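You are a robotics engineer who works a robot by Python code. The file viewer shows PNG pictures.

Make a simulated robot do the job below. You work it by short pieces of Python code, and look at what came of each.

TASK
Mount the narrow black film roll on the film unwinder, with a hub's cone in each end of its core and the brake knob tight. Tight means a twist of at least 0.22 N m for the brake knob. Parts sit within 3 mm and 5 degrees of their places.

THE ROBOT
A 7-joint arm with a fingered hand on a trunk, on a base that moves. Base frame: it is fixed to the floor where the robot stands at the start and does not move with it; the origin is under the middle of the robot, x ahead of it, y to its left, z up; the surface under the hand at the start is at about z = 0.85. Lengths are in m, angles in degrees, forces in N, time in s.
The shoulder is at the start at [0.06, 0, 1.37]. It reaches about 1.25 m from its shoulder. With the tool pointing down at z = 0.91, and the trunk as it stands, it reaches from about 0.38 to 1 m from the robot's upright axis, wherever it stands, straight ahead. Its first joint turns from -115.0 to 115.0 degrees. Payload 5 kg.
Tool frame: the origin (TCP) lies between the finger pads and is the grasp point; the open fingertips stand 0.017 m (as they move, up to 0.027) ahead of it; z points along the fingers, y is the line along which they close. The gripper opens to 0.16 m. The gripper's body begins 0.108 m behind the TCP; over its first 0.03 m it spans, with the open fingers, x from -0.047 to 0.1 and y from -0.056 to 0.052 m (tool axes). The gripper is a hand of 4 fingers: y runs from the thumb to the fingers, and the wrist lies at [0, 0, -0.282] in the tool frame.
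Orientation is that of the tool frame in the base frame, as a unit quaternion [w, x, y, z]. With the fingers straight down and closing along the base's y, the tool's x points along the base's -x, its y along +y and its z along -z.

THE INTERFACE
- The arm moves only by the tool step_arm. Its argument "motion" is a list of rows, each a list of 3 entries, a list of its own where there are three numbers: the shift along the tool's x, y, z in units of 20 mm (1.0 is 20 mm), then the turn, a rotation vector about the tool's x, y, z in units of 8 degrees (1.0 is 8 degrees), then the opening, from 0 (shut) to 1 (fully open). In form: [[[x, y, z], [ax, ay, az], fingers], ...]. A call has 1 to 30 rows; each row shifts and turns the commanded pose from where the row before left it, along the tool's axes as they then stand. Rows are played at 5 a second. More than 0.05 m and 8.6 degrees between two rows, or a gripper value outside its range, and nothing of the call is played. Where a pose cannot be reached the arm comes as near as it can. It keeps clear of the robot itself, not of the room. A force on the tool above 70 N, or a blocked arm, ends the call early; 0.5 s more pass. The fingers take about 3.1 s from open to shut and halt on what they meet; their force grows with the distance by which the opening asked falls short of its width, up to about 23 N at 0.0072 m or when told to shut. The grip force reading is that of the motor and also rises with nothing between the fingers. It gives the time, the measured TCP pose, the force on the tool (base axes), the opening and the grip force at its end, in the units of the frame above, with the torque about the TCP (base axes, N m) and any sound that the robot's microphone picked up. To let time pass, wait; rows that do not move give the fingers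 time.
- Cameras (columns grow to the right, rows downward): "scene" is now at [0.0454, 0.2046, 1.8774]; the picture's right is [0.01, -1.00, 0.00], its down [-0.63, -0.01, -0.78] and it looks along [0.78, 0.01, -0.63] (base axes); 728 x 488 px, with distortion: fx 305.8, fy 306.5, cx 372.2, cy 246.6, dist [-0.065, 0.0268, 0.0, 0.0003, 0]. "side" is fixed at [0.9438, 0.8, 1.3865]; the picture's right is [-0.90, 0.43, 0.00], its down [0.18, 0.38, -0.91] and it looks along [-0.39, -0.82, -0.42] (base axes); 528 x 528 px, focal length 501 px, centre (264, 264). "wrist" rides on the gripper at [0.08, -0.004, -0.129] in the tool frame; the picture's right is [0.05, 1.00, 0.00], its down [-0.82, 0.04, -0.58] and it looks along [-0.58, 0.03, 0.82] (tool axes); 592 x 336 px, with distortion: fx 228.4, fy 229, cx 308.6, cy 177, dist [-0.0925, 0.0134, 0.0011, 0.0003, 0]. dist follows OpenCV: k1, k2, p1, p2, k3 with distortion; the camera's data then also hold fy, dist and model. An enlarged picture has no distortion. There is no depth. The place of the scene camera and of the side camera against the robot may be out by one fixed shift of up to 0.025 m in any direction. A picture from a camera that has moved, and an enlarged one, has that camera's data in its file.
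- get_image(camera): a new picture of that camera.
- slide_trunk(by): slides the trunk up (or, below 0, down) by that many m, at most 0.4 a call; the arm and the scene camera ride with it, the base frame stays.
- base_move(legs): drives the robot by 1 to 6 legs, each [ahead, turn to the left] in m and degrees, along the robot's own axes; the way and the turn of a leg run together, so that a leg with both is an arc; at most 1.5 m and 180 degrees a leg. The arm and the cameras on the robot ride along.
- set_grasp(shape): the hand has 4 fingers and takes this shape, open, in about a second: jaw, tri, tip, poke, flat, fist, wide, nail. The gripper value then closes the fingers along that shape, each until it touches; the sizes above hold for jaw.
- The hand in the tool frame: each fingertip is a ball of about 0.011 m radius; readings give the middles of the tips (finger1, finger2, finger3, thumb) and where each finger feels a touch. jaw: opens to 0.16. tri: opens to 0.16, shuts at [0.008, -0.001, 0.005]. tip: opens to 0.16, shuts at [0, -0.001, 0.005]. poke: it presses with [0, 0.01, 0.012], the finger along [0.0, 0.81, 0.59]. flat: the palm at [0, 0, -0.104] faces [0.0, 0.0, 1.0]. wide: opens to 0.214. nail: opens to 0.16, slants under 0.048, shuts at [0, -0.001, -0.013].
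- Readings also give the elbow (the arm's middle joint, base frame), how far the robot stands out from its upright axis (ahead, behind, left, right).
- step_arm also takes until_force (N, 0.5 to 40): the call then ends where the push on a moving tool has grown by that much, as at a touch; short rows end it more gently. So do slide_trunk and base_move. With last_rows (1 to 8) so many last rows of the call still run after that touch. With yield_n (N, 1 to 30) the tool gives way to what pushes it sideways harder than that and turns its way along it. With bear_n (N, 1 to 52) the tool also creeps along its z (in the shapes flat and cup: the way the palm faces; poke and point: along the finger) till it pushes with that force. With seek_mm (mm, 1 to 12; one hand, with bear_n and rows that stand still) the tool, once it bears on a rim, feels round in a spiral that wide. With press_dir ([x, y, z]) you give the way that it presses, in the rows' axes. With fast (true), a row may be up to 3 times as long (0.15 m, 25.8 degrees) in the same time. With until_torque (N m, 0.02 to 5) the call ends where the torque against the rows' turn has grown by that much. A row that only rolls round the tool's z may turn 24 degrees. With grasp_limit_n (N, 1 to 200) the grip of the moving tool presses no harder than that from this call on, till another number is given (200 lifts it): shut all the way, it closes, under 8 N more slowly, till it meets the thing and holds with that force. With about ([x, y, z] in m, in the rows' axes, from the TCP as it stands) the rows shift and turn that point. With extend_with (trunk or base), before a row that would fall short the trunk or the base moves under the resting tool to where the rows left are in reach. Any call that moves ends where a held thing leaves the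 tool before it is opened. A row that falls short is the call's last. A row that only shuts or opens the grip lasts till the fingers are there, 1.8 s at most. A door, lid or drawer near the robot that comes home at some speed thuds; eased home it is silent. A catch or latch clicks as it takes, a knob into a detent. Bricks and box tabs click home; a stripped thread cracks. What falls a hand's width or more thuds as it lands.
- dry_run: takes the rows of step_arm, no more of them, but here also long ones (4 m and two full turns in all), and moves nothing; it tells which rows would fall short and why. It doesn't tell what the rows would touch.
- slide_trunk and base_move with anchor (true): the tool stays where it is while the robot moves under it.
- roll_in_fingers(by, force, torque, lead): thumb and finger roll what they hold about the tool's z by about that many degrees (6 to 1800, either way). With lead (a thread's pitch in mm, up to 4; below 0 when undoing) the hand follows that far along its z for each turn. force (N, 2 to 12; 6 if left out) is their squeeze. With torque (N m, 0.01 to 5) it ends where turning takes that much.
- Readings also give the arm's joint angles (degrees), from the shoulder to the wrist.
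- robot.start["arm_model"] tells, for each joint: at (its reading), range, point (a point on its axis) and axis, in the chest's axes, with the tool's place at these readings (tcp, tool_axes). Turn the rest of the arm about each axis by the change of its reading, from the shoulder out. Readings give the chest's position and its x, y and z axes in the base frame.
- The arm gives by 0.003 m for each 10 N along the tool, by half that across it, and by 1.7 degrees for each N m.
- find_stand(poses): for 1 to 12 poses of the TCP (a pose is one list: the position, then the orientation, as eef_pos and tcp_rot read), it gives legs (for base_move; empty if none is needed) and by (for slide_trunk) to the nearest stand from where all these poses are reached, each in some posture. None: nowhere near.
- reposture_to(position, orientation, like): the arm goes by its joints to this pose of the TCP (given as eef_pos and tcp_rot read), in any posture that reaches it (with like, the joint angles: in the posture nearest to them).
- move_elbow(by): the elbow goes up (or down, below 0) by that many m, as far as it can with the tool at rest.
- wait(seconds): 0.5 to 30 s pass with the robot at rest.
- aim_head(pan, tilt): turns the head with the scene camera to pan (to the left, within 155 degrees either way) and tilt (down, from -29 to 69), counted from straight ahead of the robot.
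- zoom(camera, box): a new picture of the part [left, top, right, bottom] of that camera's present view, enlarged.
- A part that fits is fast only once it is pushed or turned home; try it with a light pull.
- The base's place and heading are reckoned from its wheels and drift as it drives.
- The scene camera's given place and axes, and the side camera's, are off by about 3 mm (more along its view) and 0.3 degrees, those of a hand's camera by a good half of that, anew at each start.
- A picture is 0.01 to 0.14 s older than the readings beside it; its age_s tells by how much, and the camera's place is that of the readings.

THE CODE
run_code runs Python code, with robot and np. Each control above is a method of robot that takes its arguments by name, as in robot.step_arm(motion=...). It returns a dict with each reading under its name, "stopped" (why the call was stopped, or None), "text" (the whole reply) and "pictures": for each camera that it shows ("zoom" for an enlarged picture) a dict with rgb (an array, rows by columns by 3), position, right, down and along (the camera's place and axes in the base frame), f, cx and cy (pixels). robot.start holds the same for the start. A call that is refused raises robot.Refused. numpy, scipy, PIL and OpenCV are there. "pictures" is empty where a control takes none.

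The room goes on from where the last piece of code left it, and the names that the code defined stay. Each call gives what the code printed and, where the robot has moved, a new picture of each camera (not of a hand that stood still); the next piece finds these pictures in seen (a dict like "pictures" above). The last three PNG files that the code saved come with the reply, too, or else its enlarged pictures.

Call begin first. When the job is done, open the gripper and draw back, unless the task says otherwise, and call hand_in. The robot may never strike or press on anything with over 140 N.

Request:
begin()

```text
The code runs in /workdir/runs/start0.
clock: 0.0
eef_pos: [0.6357, 0.0571, 1.2203]
tcp_rot: [0.0, 0.0, 1.0, 0.0]
force: [-0.2, -0.1, -0.2]
torque: [-0.01, 0.01, -0.01]
opening: 0.1602
grasp_force: 0.0
shape: jaw
fingertips: [[0.0313, 0.09, 0.0071], [0.0001, 0.0898, 0.0077], [-0.03, 0.0899, 0.0065], [0.0001, -0.0917, 0.0035]]
joint angles: [3.1, 23.4, 10.7, 114.4, -6.2, 42.8, -78.7]
elbow: [0.2984, -0.0055, 1.8095]
trunk travel left (down, up): [-0.725, 0.265]
robot x, y, heading: [0.0028, -0.001, 0.0]
stands out: [0.698, 0.31, 0.35, 0.35]
chest position: [0.001, -0.0006, 1.3706]
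chest axes: [[1.0, 0.0, -0.0001], [0.0, 1.0, -0.0001], [0.0001, 0.0001, 1.0]]
head pan, tilt: [0.7, 38.7]
at 0 s; pictures: scene, wrist, side
```

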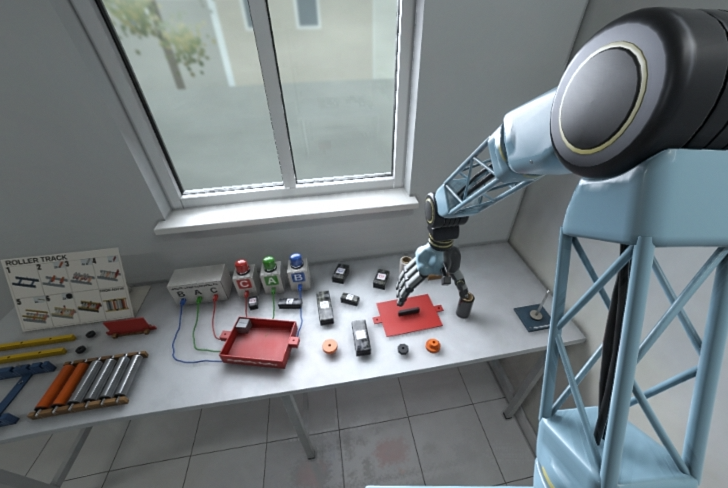

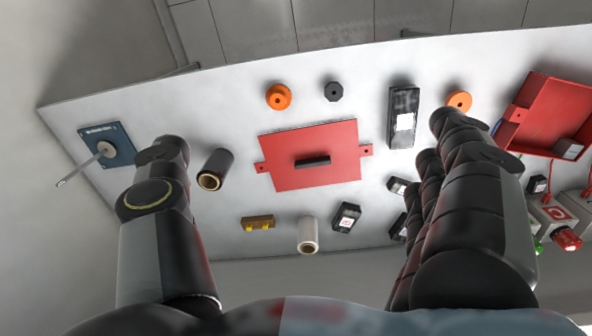

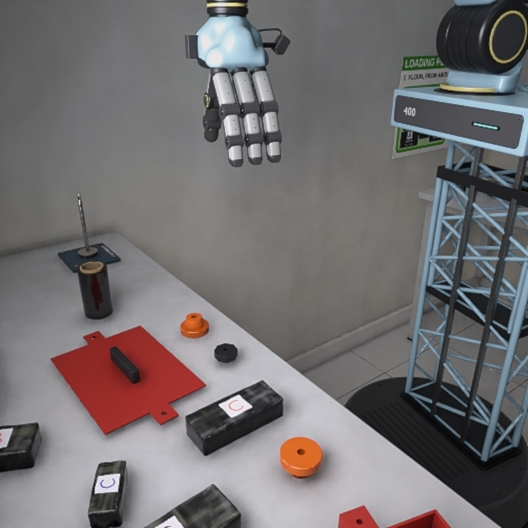

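```python
print(robot.start.keys())
print(robot.start['arm_model'])
from PIL import Image
def save(p,name):
    Image.fromarray(p['rgb']).save(name)
r=robot.zoom(camera='side',box=[40,180,160,330]); save(r['pictures']['zoom'],'a.png')
r=robot.zoom(camera='side',box=[160,290,260,390]); save(r['pictures']['zoom'],'b.png')
r=robot.zoom(camera='scene',box=[380,240,580,380]); save(r['pictures']['zoom'],'c.png')
print({k:v for k,v in r['pictures']['zoom'].items() if k!='rgb'}, r['pictures']['zoom']['rgb'].shape)
```

```text
dict_keys(['stopped', 'text', 'clock', 'eef_pos', 'tcp_rot', 'force', 'torque', 'opening', 'grasp_force', 'shape', 'fingertips', 'joint angles', 'elbow', 'trunk travel left (down, up)', 'robot x, y, heading', 'stands out', 'chest position', 'chest axes', 'head pan, tilt', 'pictures', 'arm_model'])
{'at': [3.13, 23.38, 10.71, 114.4, -6.24, 42.75, -78.7], 'range': [[-112.0, 112.0], [-18.0, 155.0], [-147.0, 147.0], [2.0, 147.0], [-164.0, 164.0], [-115.0, 115.0], [-172.0, 172.0]], 'point': [[0.0599, -0.0001, -0.0999], [0.0599, -0.0001, 0.0001], [0.1192, -0.0034, 0.1375], [0.297, -0.0051, 0.4415], [0.427, 0.0161, 0.3623], [0.6356, 0.0578, 0.1323], [0.6356, 0.0578, 0.0623]], 'axis': [[0.0001, 0.0001, -1.0], [0.0547, 0.9985, 0.0001], [0.3962, -0.0218, 0.9179], [-0.1166, 0.9904, 0.0738], [0.6657, 0.1331, -0.7342], [-0.196, 0.9806, 0.0001], [0.0001, 0.0001, -1.0]], 'slides': [False, False, False, False, False, False, False], 'tcp': [0.6357, 0.0578, -0.1494], 'tool_axes': [[-1.0, 0.0, -0.0001], [0.0, 1.0, 0.0001], [0.0001, 0.0001, -1.0]]}
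{'position': array([0.0454, 0.2046, 1.8774]), 'right': array([ 1.200e-02, -9.999e-01,  1.000e-04]), 'down': array([-0.6259, -0.0076, -0.7799]), 'along': array([ 0.7798,  0.0093, -0.6259]), 'f': 1028.5, 'cx': -10.1, 'cy': 22.7, 'age_s': 0.108} (485, 728, 3)
at 0 s; pictures: a.png, b.png, c.png
```

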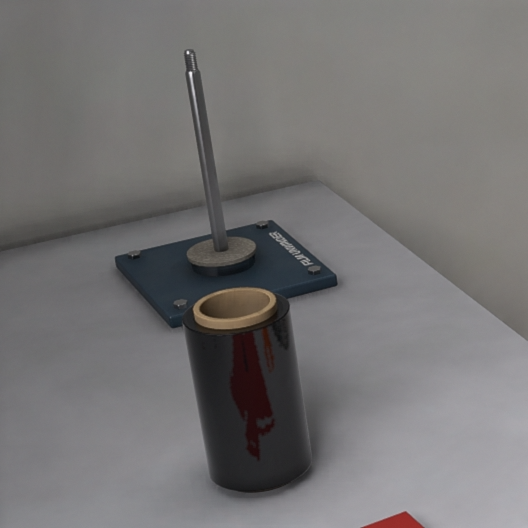

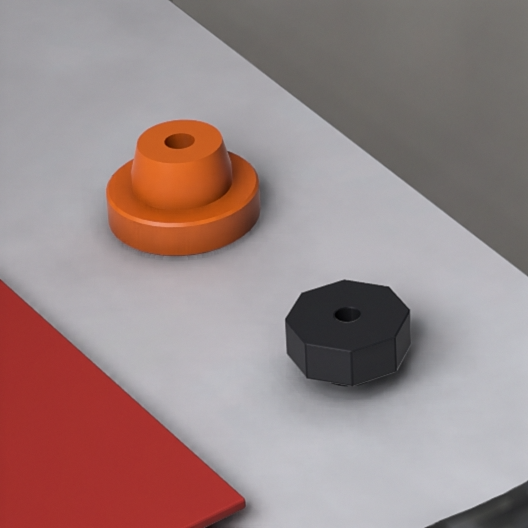

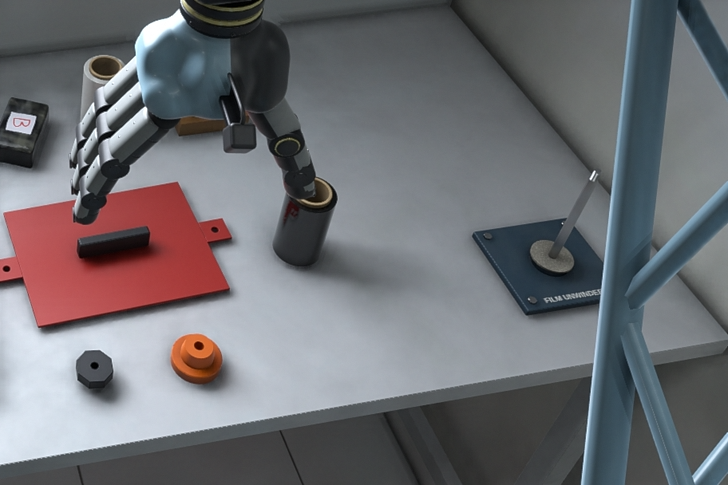

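```python
r=robot.zoom(camera='side',box=[255,410,345,500]); save(r['pictures']['zoom'],'a.png')
r=robot.zoom(camera='wrist',box=[170,60,400,280]); save(r['pictures']['zoom'],'b.png')
r=robot.zoom(camera='scene',box=[280,240,480,380]); save(r['pictures']['zoom'],'c.png')
for c in ['scene','side','wrist']:
    print({k:v for k,v in robot.start['pictures'][c].items() if k!='rgb'})
```

```text
{'position': array([0.0454, 0.2046, 1.8774]), 'right': array([ 1.200e-02, -9.999e-01,  1.000e-04]), 'down': array([-0.6259, -0.0076, -0.7799]), 'along': array([ 0.7798,  0.0093, -0.6259]), 'f': 305.8, 'cx': 372.2, 'cy': 246.6, 'fy': 306.5, 'dist': array([-0.065 ,  0.0268,  0.    ,  0.0003,  0.    ]), 'model': 'radial', 'age_s': 0.108}
{'position': array([0.9438, 0.8   , 1.3865]), 'right': array([-0.9011,  0.4337,  0.    ]), 'down': array([ 0.182 ,  0.3783, -0.9076]), 'along': array([-0.3936, -0.8178, -0.4198]), 'f': 500.7, 'cx': 264.0, 'cy': 264.0, 'age_s': 0.115}
{'position': array([0.5556, 0.0523, 1.3486]), 'right': array([-0.0519,  0.9987, -0.0011]), 'down': array([0.816 , 0.043 , 0.5764]), 'along': array([ 0.5756,  0.0291, -0.8172]), 'f': 228.4, 'cx': 308.6, 'cy': 177.0, 'fy': 229.0, 'dist': array([-0.0925,  0.0134,  0.0011,  0.0003,  0.    ]), 'model': 'radial', 'age_s': 0.125}
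at 0 s; pictures: a.png, b.png, c.png
```

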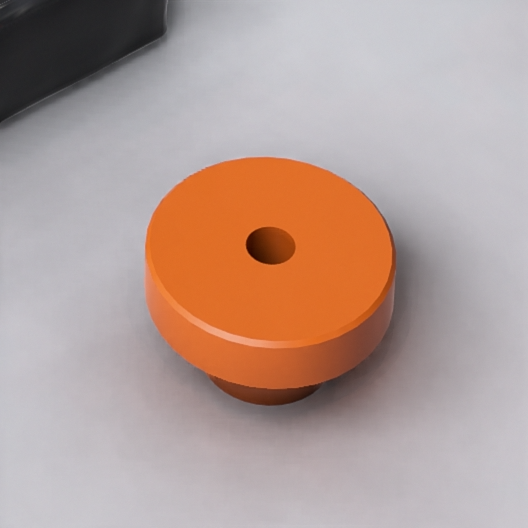

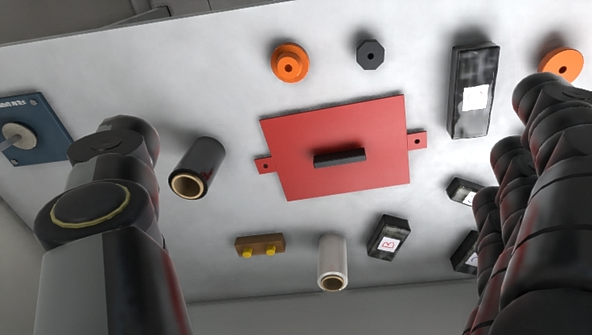

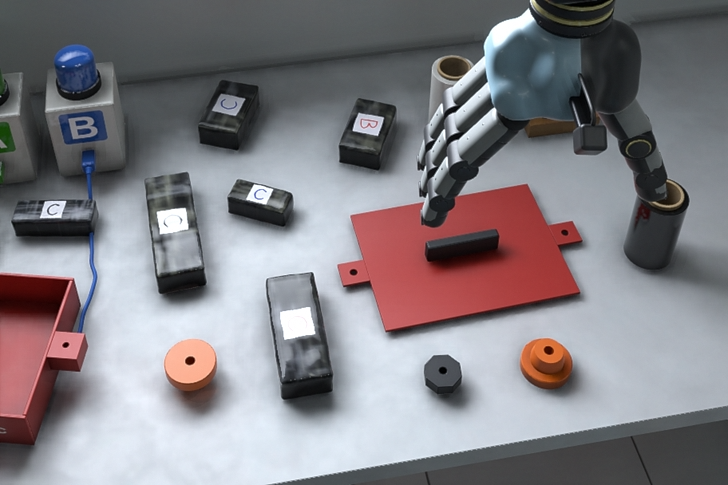

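```python
import cv2
from scipy.spatial.transform import Rotation as Rot
np.set_printoptions(precision=4,suppress=True)
def ray(p,u,v):
    fx=p['f']; fy=p.get('fy',fx)
    if 'dist' in p:
        K=np.array([[fx,0,p['cx']],[0,fy,p['cy']],[0,0,1]])
        x,y=cv2.undistortPointsIter(np.array([[[u,v]]],float),K,np.array(p['dist']),None,None,(3,100,1e-9))[0,0]
    else:
        x=(u-p['cx'])/fx; y=(v-p['cy'])/fy
    d=x*np.array(p['right'])+y*np.array(p['down'])+np.array(p['along'])
    return np.array(p['position']),d/np.linalg.norm(d)
def onz(p,u,v,z):
    o,d=ray(p,u,v); return o+d*(z-o[2])/d[2]
def tri(*rs):
    A=np.zeros((3,3));b=np.zeros(3)
    for o,d in rs:
        M=np.eye(3)-np.outer(d,d);A+=M;b+=M@o
    X=np.linalg.solve(A,b)
    return X,[round(float(np.linalg.norm(np.cross(X-o,d))),4) for o,d in rs]
def proj(p,X):
    X=np.atleast_2d(X)-np.array(p['position'])
    x=X@p['right']/(X@p['along']); y=X@p['down']/(X@p['along'])
    if 'dist' in p:
        k1,k2,p1,p2,k3=p['dist']; r2=x*x+y*y; s=1+k1*r2+k2*r2**2+k3*r2**3
        x,y=x*s+2*p1*x*y+p2*(r2+2*x*x), y*s+p1*(r2+2*y*y)+2*p2*x*y
    return np.stack([x*p['f']+p['cx'],y*p.get('fy',p['f'])+p['cy']],1)
S=robot.start['pictures']
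pts={'hubA':((433,343),(194,317),(277.5,99)),'knob':((402.5,348),(226,350),(333.5,92)),'hubB':((330,346),(301,452),(460,102)),
'roll':((468,298),(93,268),(208,181)),'tip':((549.5,291),(79,195),(58,185))}
for k,(a,b,c) in pts.items():
    print(k,tri(ray(S['scene'],*a),ray(S['side'],*b),ray(S['wrist'],*c)), tri(ray(S['scene'],*a),ray(S['wrist'],*c)), tri(ray(S['side'],*b),ray(S['wrist'],*c)))
print(robot.start['text'])
```

```text
hubA (array([ 0.7001, -0.0092,  0.8888]), [0.0068, 0.0039, 0.0096]) (array([ 0.6782, -0.0017,  0.9318]), [0.0034, 0.0034]) (array([ 0.6985, -0.007 ,  0.8863]), [0.0064, 0.0064])
knob (array([0.682 , 0.1048, 0.8803]), [0.0079, 0.0033, 0.0082]) (array([0.6647, 0.1038, 0.9187]), [0.0002, 0.0002]) (array([0.6796, 0.1066, 0.8762]), [0.0046, 0.0046])
hubB (array([0.6818, 0.3728, 0.8868]), [0.0086, 0.0047, 0.0099]) (array([0.6695, 0.3619, 0.9118]), [0.0045, 0.0045]) (array([0.6785, 0.3756, 0.8824]), [0.006, 0.006])
roll (array([ 0.8591, -0.1595,  0.9597]), [0.0086, 0.0013, 0.0098]) (array([ 0.8792, -0.1706,  0.9346]), [0.009, 0.009]) (array([ 0.8569, -0.1528,  0.9598]), [0.0049, 0.0049])
tip (array([ 0.8397, -0.4602,  1.0221]), [0.0071, 0.0038, 0.0103]) (array([ 0.8569, -0.4804,  1.0016]), [0.0066, 0.0066]) (array([ 0.8368, -0.4484,  1.0238]), [0.0061, 0.0061])
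clock: 0.0
eef_pos: [0.6357, 0.0571, 1.2203]
tcp_rot: [0.0, 0.0, 1.0, 0.0]
force: [-0.2, -0.1, -0.2]
torque: [-0.01, 0.01, -0.01]
opening: 0.1602
grasp_force: 0.0
shape: jaw
fingertips: [[0.0313, 0.09, 0.0071], [0.0001, 0.0898, 0.0077], [-0.03, 0.0899, 0.0065], [0.0001, -0.0917, 0.0035]]
joint angles: [3.1, 23.4, 10.7, 114.4, -6.2, 42.8, -78.7]
elbow: [0.2984, -0.0055, 1.8095]
trunk travel left (down, up): [-0.725, 0.265]
robot x, y, heading: [0.0028, -0.001, 0.0]
stands out: [0.698, 0.31, 0.35, 0.35]
chest position: [0.001, -0.0006, 1.3706]
chest axes: [[1.0, 0.0, -0.0001], [0.0, 1.0, -0.0001], [0.0001, 0.0001, 1.0]]
head pan, tilt: [0.7, 38.7]
at 0 s; pictures: none, as the robot has not moved
```

```python
for uv in [(0,437),(300,392),(585,340),(510,240)]:
    print(uv,onz(S['scene'],*uv,0.85))
for uv in [(310,457),(508,417)]:
    print(uv,onz(S['scene'],*uv,0.0))
r=robot.aim_head(pan=-15,tilt=65)
print(r['text'])
```

```text
(0, 437) [0.3803 1.3512 0.85  ]
(300, 392) [0.5323 0.4566 0.85  ]
(585, 340) [ 0.7439 -0.6329  0.85  ]
(510, 240) [ 1.3935 -0.549   0.85  ]
(310, 457) [0.5808 0.5449 0.    ]
(508, 417) [ 0.7949 -0.5859  0.    ]
clock: 1.3
eef_pos: [0.6358, 0.0571, 1.2203]
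tcp_rot: [0.0, 0.0, 1.0, 0.0]
force: [-0.1, 0.7, 0.7]
torque: [0.01, 0.04, 0.0]
opening: 0.1602
grasp_force: 0.1
shape: jaw
fingertips: [[0.0313, 0.09, 0.0071], [0.0001, 0.0898, 0.0077], [-0.03, 0.0899, 0.0065], [0.0001, -0.0917, 0.0035]]
joint angles: [3.1, 23.4, 10.7, 114.4, -6.2, 42.8, -78.7]
elbow: [0.2984, -0.0055, 1.8095]
trunk travel left (down, up): [-0.725, 0.265]
robot x, y, heading: [0.0028, -0.001, 0.0]
stands out: [0.698, 0.31, 0.35, 0.35]
chest position: [0.001, -0.0006, 1.3706]
chest axes: [[1.0, 0.0, -0.0001], [0.0, 1.0, -0.0001], [0.0001, 0.0001, 1.0]]
head pan, tilt: [-14.9, 65.0]
at 1 s; pictures: scene, wrist, side
```

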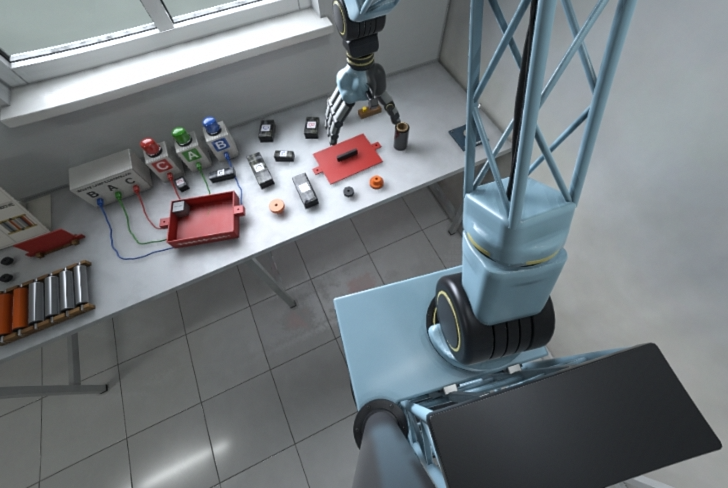

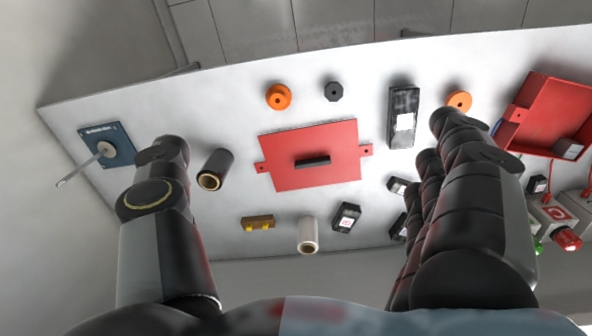

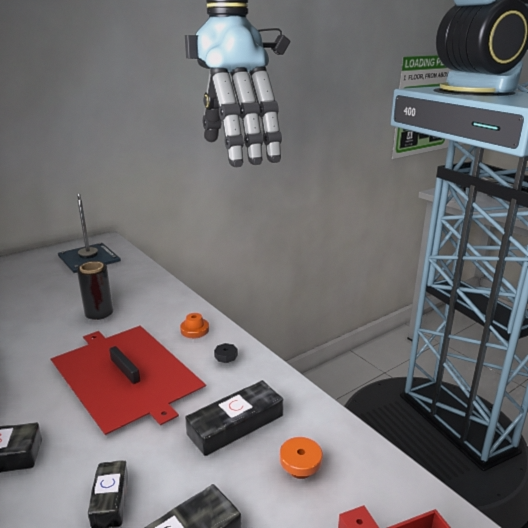

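```python
st={'r':None,'grip':1.0}
def upd(r):
    st['r']=r; return r
def pose():
    r=st['r']; q=r['tcp_rot']
    return np.array(r['eef_pos'],float),Rot.from_quat([q[1],q[2],q[3],q[0]])
R0=Rot.from_quat([0,1,0,0])
def Rdown(yaw=0,tilt=0):
    # yaw about base z, then tilt about tool y
    return Rot.from_euler('z',yaw,degrees=True)*R0*Rot.from_euler('y',tilt,degrees=True)
def rows_to(P,R,grip=None,step=0.03,astep=6,p0=None,r0=None,nmin=1):
    if p0 is None: p0,r0=pose()
    if grip is None: grip=st['grip']
    P=np.array(P,float)
    rv=(r0.inv()*R).as_rotvec()
    n=int(max(nmin,np.ceil(np.linalg.norm(P-p0)/step),np.ceil(np.degrees(np.linalg.norm(rv))/astep)))
    rows=[];rc=r0
    for i in range(n):
        d=rc.inv().apply((P-p0)/n)
        rows.append([(d/0.02).tolist(),(np.degrees(rv/n)/8).tolist(),float(grip)])
        rc=rc*Rot.from_rotvec(rv/n)
    return rows
def brief(r):
    keys=['clock','eef_pos','force','torque','opening','grasp_force','stopped']
    p,R=pose()
    print(' | '.join(f"{k}={r.get(k)}" for k in keys),'| z=',R.apply([0,0,1]),'y=',R.apply([0,1,0]))
    for l in r['text'].split('\n'):
        if l.split(':')[0] not in ('clock','eef_pos','tcp_rot','force','torque','opening','grasp_force','shape','fingertips','joint angles','elbow','trunk travel left (down, up)','robot x, y, heading','stands out','chest position','chest axes','head pan, tilt') and not l.startswith('at '):
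            print('   >>',l)
def go(P,R=None,grip=None,step=0.03,astep=6,quiet=False,**kw):
    if R is None: R=pose()[1]
    if grip is not None: st['grip']=grip
    rows=rows_to(P,R,step=step,astep=astep)
    for i in range(0,len(rows),30):
        r=upd(robot.step_arm(motion=rows[i:i+30],**kw))
        if r['stopped']: break
    if not quiet: brief(r)
    return r
def grip(g,n=1,**kw):
    st['grip']=g
    r=upd(robot.step_arm(motion=[[[0,0,0],[0,0,0],g]]*n,**kw)); brief(r); return r
def pic(c):
    return robot.get_image(camera=c)['pictures'][c]
def zoom(c,box,name=None):
    p=robot.zoom(camera=c,box=[float(x) for x in box])['pictures']['zoom']
    if name: save(p,name)
    return p
r=upd(robot.base_move(legs=[[0.15,0]]));print(r['text'])
r=upd(robot.aim_head(pan=-20,tilt=52))
```

```text
clock: 2.7
eef_pos: [0.7846, 0.0568, 1.221]
tcp_rot: [0.001, 0.002, 1.0, 0.001]
force: [0.4, 1.2, 0.1]
torque: [0.0, -0.02, 0.01]
opening: 0.1602
grasp_force: 0.1
shape: jaw
fingertips: [[0.0313, 0.09, 0.0071], [0.0001, 0.0898, 0.0077], [-0.03, 0.0899, 0.0065], [0.0001, -0.0917, 0.0035]]
joint angles: [3.1, 23.4, 10.7, 114.4, -6.2, 42.8, -78.7]
elbow: [0.4446, -0.0079, 1.8117]
trunk travel left (down, up): [-0.725, 0.265]
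robot x, y, heading: [0.1547, -0.0011, -0.0]
stands out: [0.696, 0.31, 0.35, 0.35]
chest position: [0.1493, 0.0006, 1.3708]
chest axes: [[1.0, -0.0032, 0.0009], [0.0032, 1.0, -0.0001], [-0.0009, 0.0001, 1.0]]
head pan, tilt: [-14.9, 65.0]
at 4 s; pictures: scene, wrist, side
```

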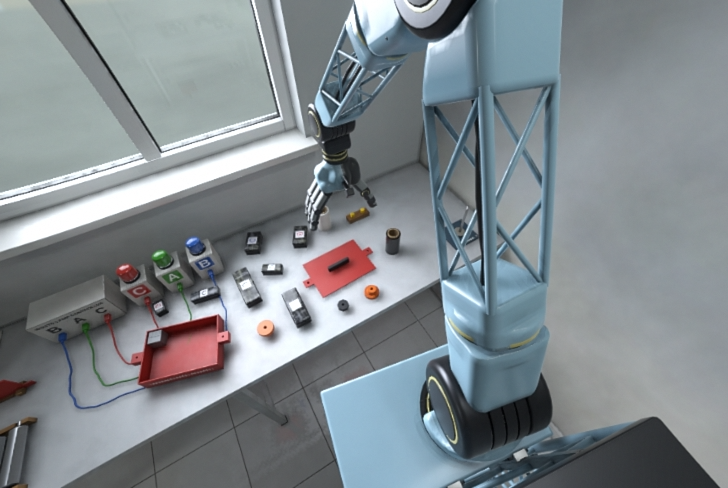

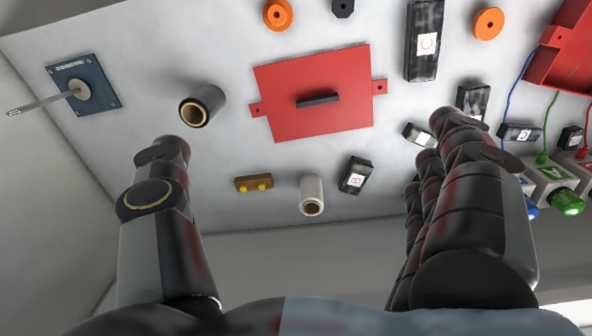

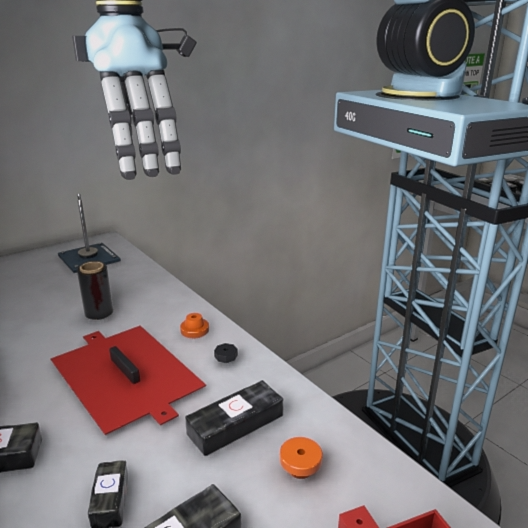

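```python
go([0.72,-0.43,1.14],Rdown(0))
V={}
def zat(c,X,half,name=None):
    p=pic(c); u,v=proj(p,X)[0]
    H,W=p['rgb'].shape[:2]
    hx=half*W/H; hy=half
    u=min(max(u,hx),W-hx); v=min(max(v,hy),H-hy)
    return zoom(c,[u-hx,v-hy,u+hx,v+hy],name)
V['s1']=zat('wrist',[0.84,-0.45,0.94],60,'a.png')
```

```text
clock=7.7 | eef_pos=[0.7192, -0.4324, 1.1403] | force=[0.1, 0.2, 1.0] | torque=[-0.01, -0.03, -0.03] | opening=0.1602 | grasp_force=0.1 | stopped=None | z= [-0.006  0.    -1.   ] y= [ 0.002  1.    -0.   ]
   >> joints allow a turn about the tool's z of: [350.0, -90.0]
at 8 s; pictures: scene, wrist, side, a.png
```

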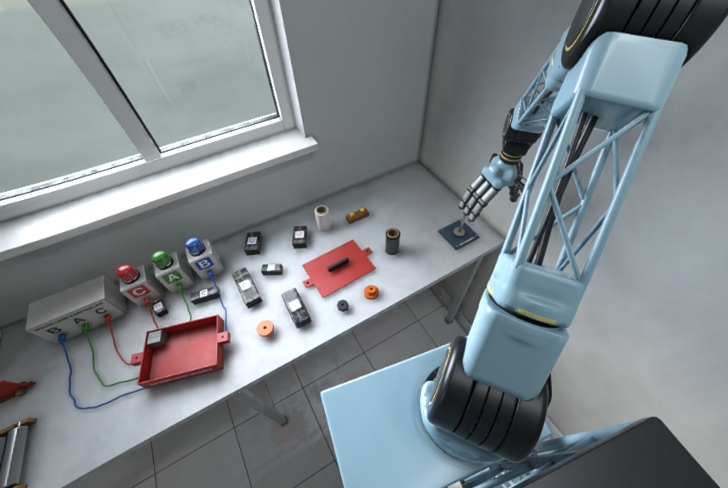

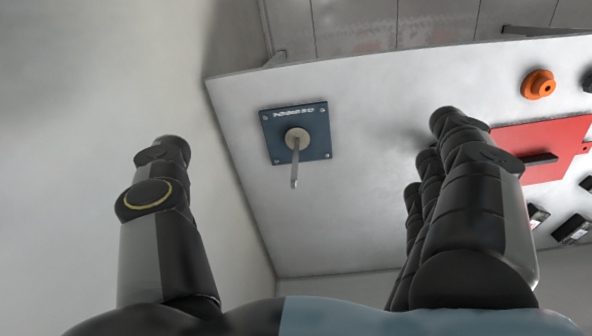

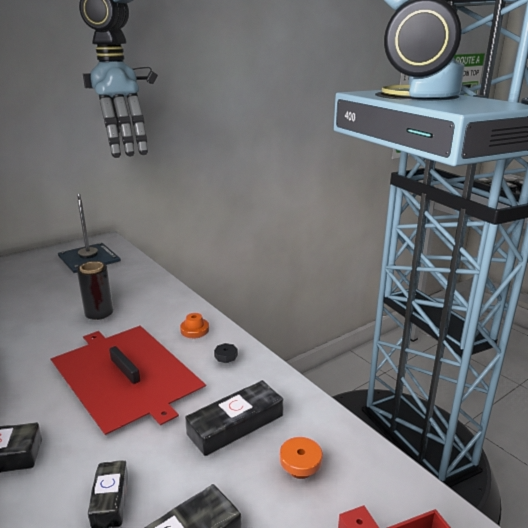

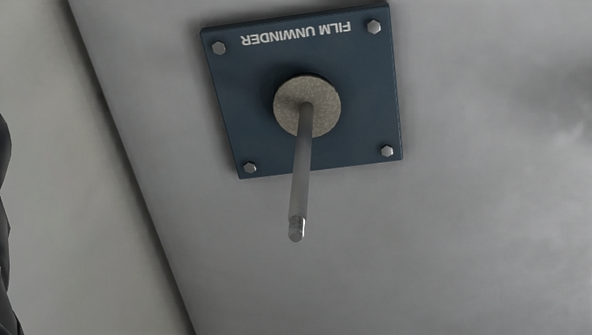

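```python
go([0.86,-0.44,1.10],Rdown(0))
V['s2']=zat('wrist',[0.84,-0.45,0.97],45,'a.png')
go([0.80,-0.33,1.10],Rdown(0))
V['s3']=zat('wrist',[0.84,-0.45,0.97],60,'b.png')
go([0.72,-0.44,1.02],Rdown(0))
V['s4']=zat('wrist',[0.84,-0.45,0.96],70,'c.png')
```

```text
clock=9.1 | eef_pos=[0.8612, -0.4363, 1.1002] | force=[0.1, 0.2, 0.3] | torque=[0.0, 0.02, -0.01] | opening=0.1602 | grasp_force=0.2 | stopped=None | z= [-0.006 -0.002 -1.   ] y= [ 0.002  1.    -0.002]
   >> joints allow a turn about the tool's z of: [330.0, -80.0]
clock=10.5 | eef_pos=[0.7968, -0.3327, 1.1005] | force=[0.4, -0.7, 0.3] | torque=[-0.03, -0.02, 0.04] | opening=0.1602 | grasp_force=0.1 | stopped=None | z= [ 0.01   -0.006  -0.9999] y= [-0.004  1.    -0.006]
   >> joints allow a turn about the tool's z of: [340.0, -100.0]
clock=12.1 | eef_pos=[0.7212, -0.4397, 1.0202] | force=[-0.3, -0.9, 0.3] | torque=[0.01, -0.02, 0.02] | opening=0.1602 | grasp_force=0.1 | stopped=None | z= [ 0.     0.006 -1.   ] y= [0.002 1.    0.006]
   >> joints allow a turn about the tool's z of: [350.0, -90.0]
at 12 s; pictures: scene, wrist, side, a.png, b.png, c.png
```

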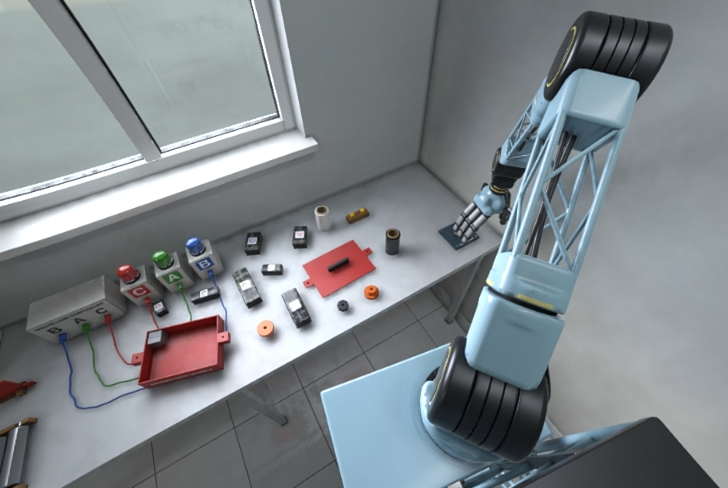

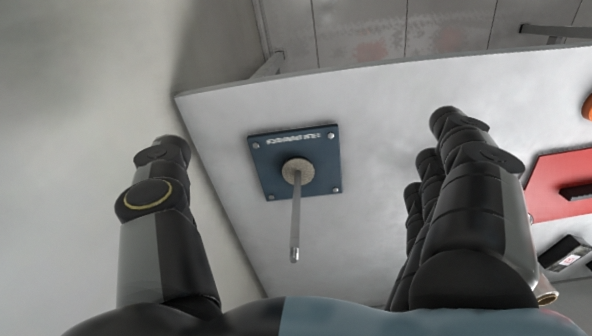

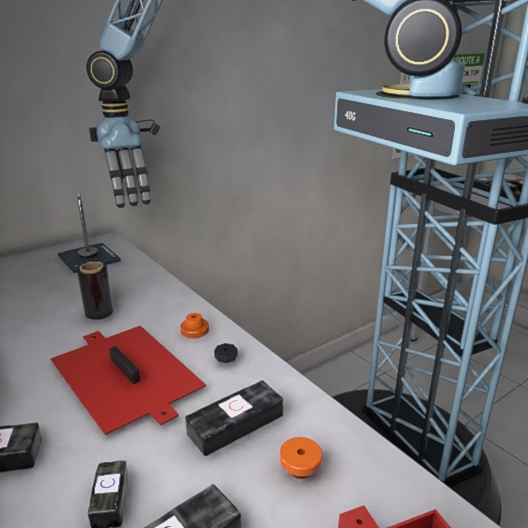

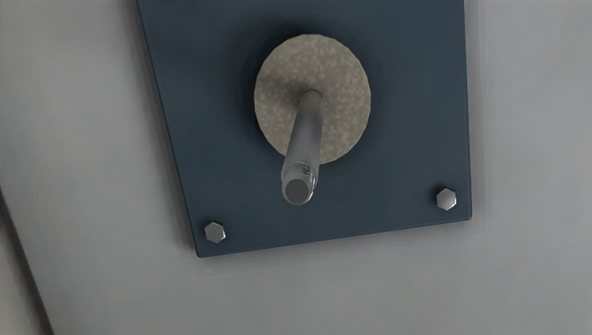

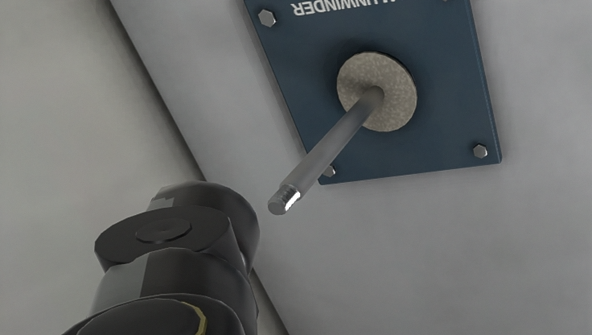

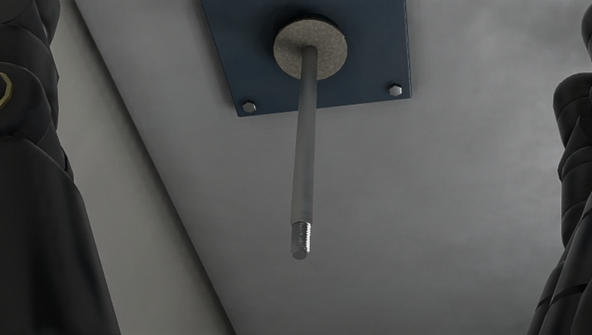

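```python
F={'tip':{'s1':(296,236),'s2':(296.5,191),'s3':(276,207),'s4':(299.5,254.5)},
'pad':{'s1':(307,106),'s2':(312.5,99.5),'s3':(377,92),'s4':(310.5,50)},
'bolt1':{'s1':(387,151),'s2':(446,199),'s3':(480,152),'s4':(395,91)},
'bolt2':{'s1':(250,168.5),'s2':(214.5,233),'s4':(248.5,107.5)}}
for k,d in F.items():
    print(k,tri(*[ray(V[s],*uv) for s,uv in d.items()]))
print(V['s2']['f'],V['s2']['position'],V['s4']['f'],V['s4']['position'])
brief(upd(robot.wait(seconds=1)))
```

```text
tip (array([ 0.832 , -0.4478,  1.0189]), [0.0006, 0.0014, 0.0015, 0.001])
pad (array([ 0.8315, -0.4479,  0.8681]), [0.0005, 0.0012, 0.0014, 0.0012])
bolt1 (array([ 0.8696, -0.3869,  0.8599]), [0.0005, 0.0012, 0.0013, 0.001])
bolt2 (array([ 0.8914, -0.4918,  0.8585]), [0.0007, 0.0009, 0.0006])
785.8 [ 0.7833 -0.4401  1.2309] 518.6 [ 0.6425 -0.4441  1.1492]
clock=13.1 | eef_pos=[0.7212, -0.4395, 1.0204] | force=[-0.5, 0.1, 0.4] | torque=[0.0, -0.05, -0.04] | opening=0.1602 | grasp_force=0.0 | stopped=None | z= [-0.004  0.006 -1.   ] y= [0.004 1.    0.006]
   >> mean force: [0.12, 0.24, -0.02]
at 13 s; pictures: scene, wrist, side
```

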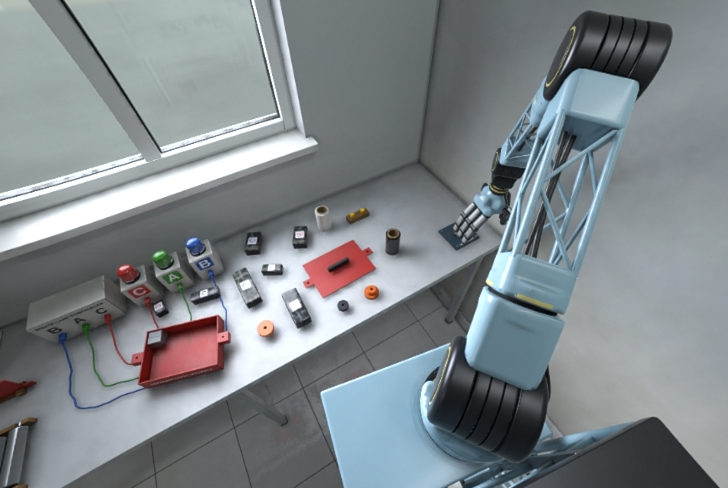

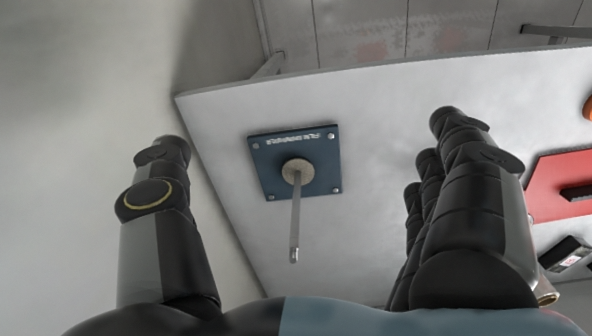

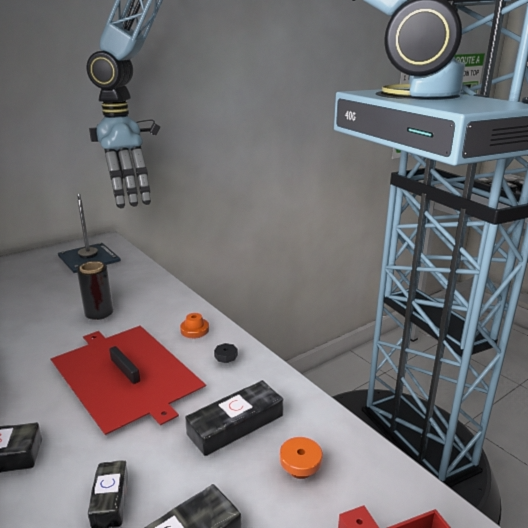

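```python
go([0.72,-0.35,1.08],Rdown(0),quiet=True)
go([0.76,-0.155,1.06],Rdown(0)); upd(robot.wait(seconds=0.5))
V['r1']=zat('wrist',[0.853,-0.155,0.91],50,'a.png')
go([0.88,-0.155,1.06],Rdown(0)); upd(robot.wait(seconds=0.5))
V['r2']=zat('wrist',[0.853,-0.155,0.93],50,'b.png')
go([0.70,-0.10,1.00],Rdown(0)); upd(robot.wait(seconds=0.5))
V['r3']=zat('wrist',[0.853,-0.155,0.91],55,'c.png')
V['a0']=zat('wrist',[0.695,-0.007,0.87],30)
```

```text
clock=16.1 | eef_pos=[0.7599, -0.1545, 1.0577] | force=[0.4, 0.3, 0.7] | torque=[0.0, 0.06, 0.02] | opening=0.1602 | grasp_force=0.0 | stopped=None | z= [ 0.002 -0.002 -1.   ] y= [ 0.     1.    -0.002]
   >> joints allow a turn about the tool's z of: [340.0, -120.0]
clock=18.0 | eef_pos=[0.8793, -0.1533, 1.0607] | force=[-0.7, -0.1, 0.6] | torque=[-0.02, -0.01, 0.0] | opening=0.1602 | grasp_force=0.1 | stopped=None | z= [-0.008 -0.    -1.   ] y= [-0.004  1.     0.   ]
   >> joints allow a turn about the tool's z of: [320.0, -110.0]
clock=20.3 | eef_pos=[0.7005, -0.1016, 0.9987] | force=[0.2, 0.1, 0.1] | torque=[0.0, 0.02, 0.0] | opening=0.1602 | grasp_force=0.0 | stopped=None | z= [ 0.002  0.    -1.   ] y= [-0.004  1.    -0.   ]
   >> joints allow a turn about the tool's z of: [340.0, -130.0]
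at 21 s; pictures: scene, wrist, side, a.png, b.png, c.png
```

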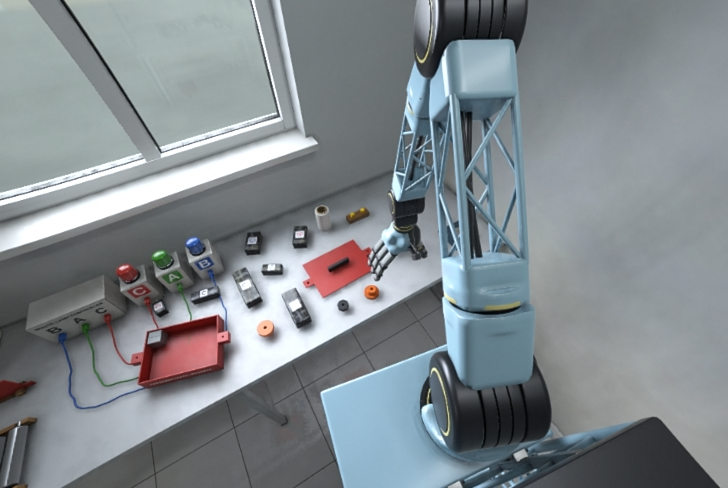

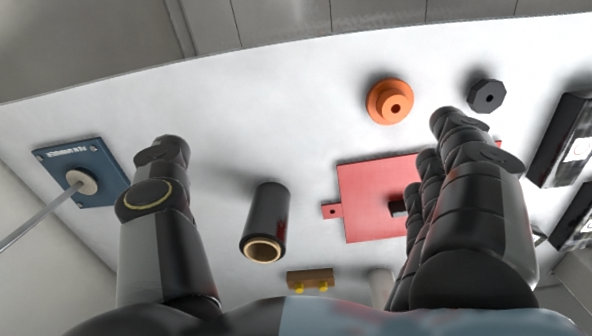

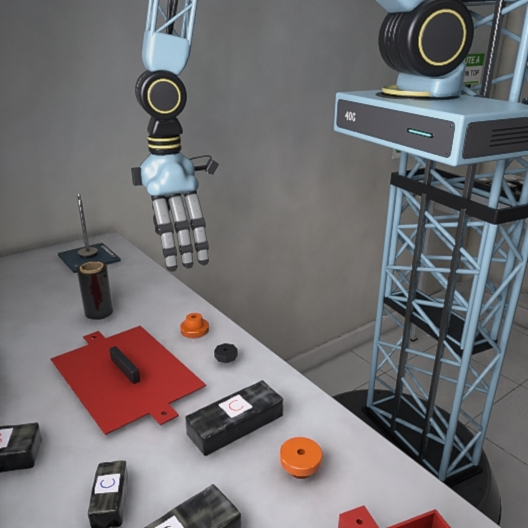

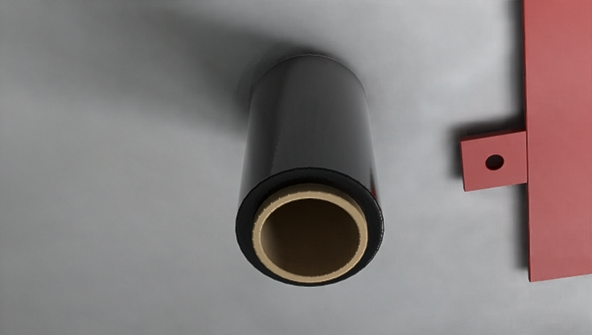

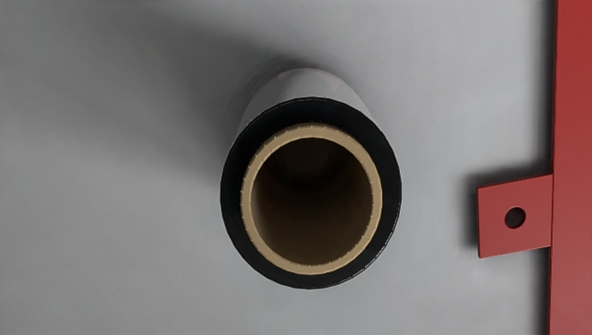

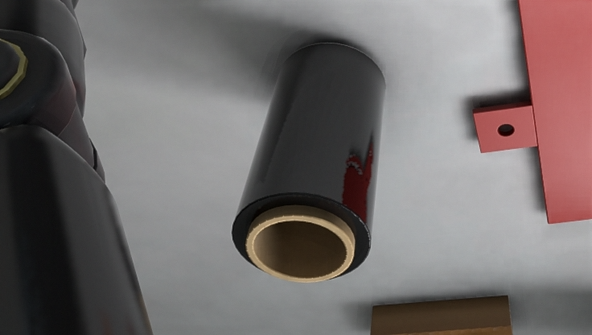

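```python
X,e=tri(ray(V['r1'],310,236.5),ray(V['r2'],311.5,200),ray(V['r3'],300.5,249));print('roll top',X,e)
def dist_at(p,a,b,z): return np.linalg.norm(onz(p,*a,z)-onz(p,*b,z))
print('core ID',dist_at(V['r2'],(251,201),(372,201),X[2]),'core OD',dist_at(V['r2'],(241,200),(382,200),X[2]),'OD',dist_at(V['r2'],(221,193),(401,193),X[2]-0.006))
go([0.62,-0.005,0.97],Rdown(0)); upd(robot.wait(seconds=0.5))
V['a1']=zat('wrist',[0.693,-0.005,0.865],35,'a.png')
go([0.73,-0.005,0.97],Rdown(0)); upd(robot.wait(seconds=0.5))
V['a2']=zat('wrist',[0.693,-0.005,0.865],40,'b.png')
V['k0']=zat('wrist',[0.678,0.106,0.865],40)
save(V['a0'],'c.png')
```

```text
roll top [ 0.8543 -0.1495  0.9572] [0.0007, 0.0007, 0.0006]
core ID 0.037908536342404105 core OD 0.04414017663001866 OD 0.05749328074503226
clock=22.2 | eef_pos=[0.6207, -0.0043, 0.973] | force=[-0.5, -0.1, 0.5] | torque=[0.01, 0.01, 0.0] | opening=0.1602 | grasp_force=0.0 | stopped=None | z= [-0.    -0.002 -1.   ] y= [ 0.006  1.    -0.002]
   >> joints allow a turn about the tool's z of: [360.0, -240.0]
clock=24.0 | eef_pos=[0.7292, -0.0038, 0.9694] | force=[-0.7, 0.6, 0.2] | torque=[0.03, -0.01, -0.01] | opening=0.1602 | grasp_force=0.2 | stopped=None | z= [-0.002  0.    -1.   ] y= [ 0.006  1.    -0.   ]
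   >> joints allow a turn about the tool's z of: [330.0, -150.0]
at 24 s; pictures: scene, wrist, side, a.png, b.png, c.png
```

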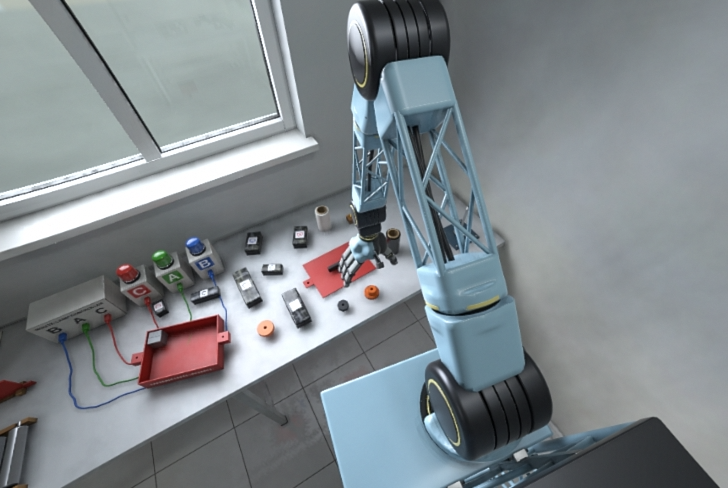

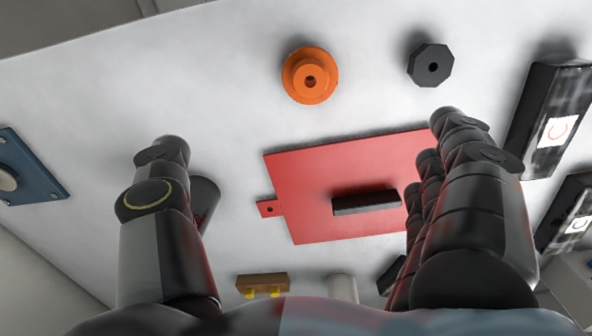

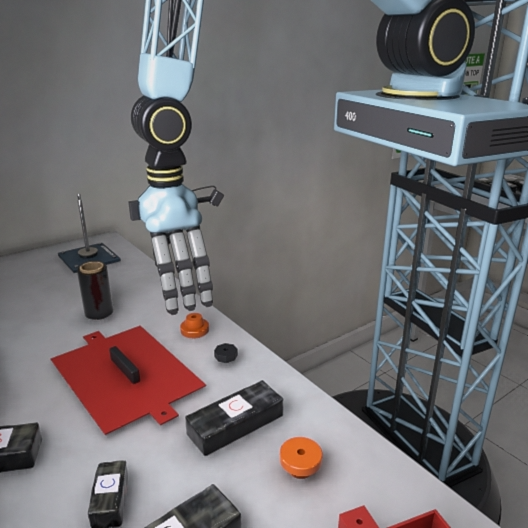

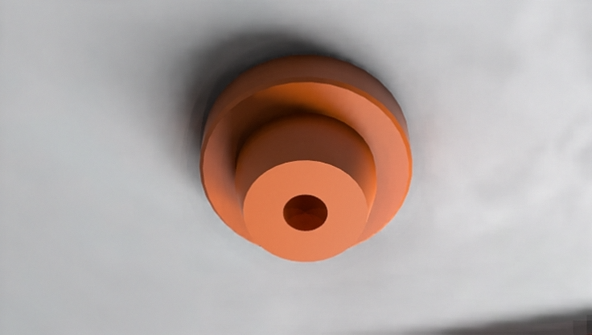

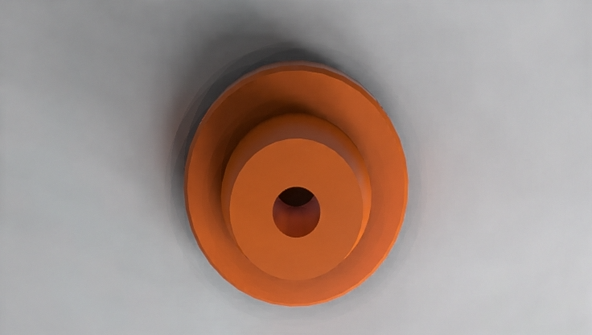

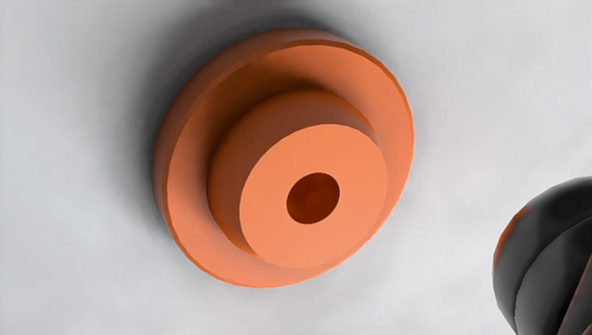

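```python
X,e=tri(ray(V['a1'],305.5,212.5),ray(V['a2'],296.5,212),ray(V['a0'],313,198));print('hubA top',X,e)
hubA=X.copy()
p=V['a2']
print('hole',dist_at(p,(273,212),(320.5,212),X[2]),'cone top',dist_at(p,(230,210),(363,210),X[2]))
def drawcirc(p,cs,name,scale=2):
    im=cv2.resize(p['rgb'],None,fx=scale,fy=scale,interpolation=cv2.INTER_CUBIC).copy()
    for c in cs:
        C,rad=c[0],c[1]
        ax=np.array(c[2]) if len(c)>2 else np.array([0,0,1.])
        e1=np.cross(ax,[0,1,0]);e1/=np.linalg.norm(e1);e2=np.cross(ax,e1)
        t=np.linspace(0,2*np.pi,48)[:,None]
        uv=(proj(p,np.array(C)+rad*(np.cos(t)*e1+np.sin(t)*e2)))*scale
        for u,v in uv: cv2.circle(im,(int(round(u)),int(round(v))),1,(0,255,0),-1)
    Image.fromarray(im).save(name)
x,y,z=X
drawcirc(V['a1'],[([x,y,z],0.0152),([x,y,z-0.018],0.0185),([x,y,z-0.018],0.0275),([x,y,0.85],0.0275)],'a.png')
go([0.61,0.106,0.97],Rdown(0)); upd(robot.wait(seconds=0.5))
V['k1']=zat('wrist',[0.675,0.106,0.865],30,'b.png')
go([0.71,0.106,0.97],Rdown(0)); upd(robot.wait(seconds=0.5))
V['k2']=zat('wrist',[0.675,0.106,0.865],35,'c.png')
```

```text
hubA top [ 0.6981 -0.0032  0.878 ] [0.001, 0.0016, 0.0007]
hole 0.011154532532107048 cone top 0.031194177408460512
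clock=26.1 | eef_pos=[0.6128, 0.1032, 0.9706] | force=[-0.3, -0.7, -1.1] | torque=[0.0, -0.02, -0.02] | opening=0.1602 | grasp_force=0.1 | stopped=None | z= [ 0.006 -0.004 -1.   ] y= [-0.004  1.    -0.004]
   >> joints allow a turn about the tool's z of: [360.0, -260.0]
clock=27.8 | eef_pos=[0.7106, 0.1066, 0.9691] | force=[0.2, -0.5, -0.2] | torque=[0.02, -0.02, -0.01] | opening=0.1602 | grasp_force=0.0 | stopped=None | z= [-0.002 -0.004 -1.   ] y= [ 0.004  1.    -0.004]
   >> joints allow a turn about the tool's z of: [320.0, -160.0]
at 28 s; pictures: scene, wrist, side, a.png, b.png, c.png
```

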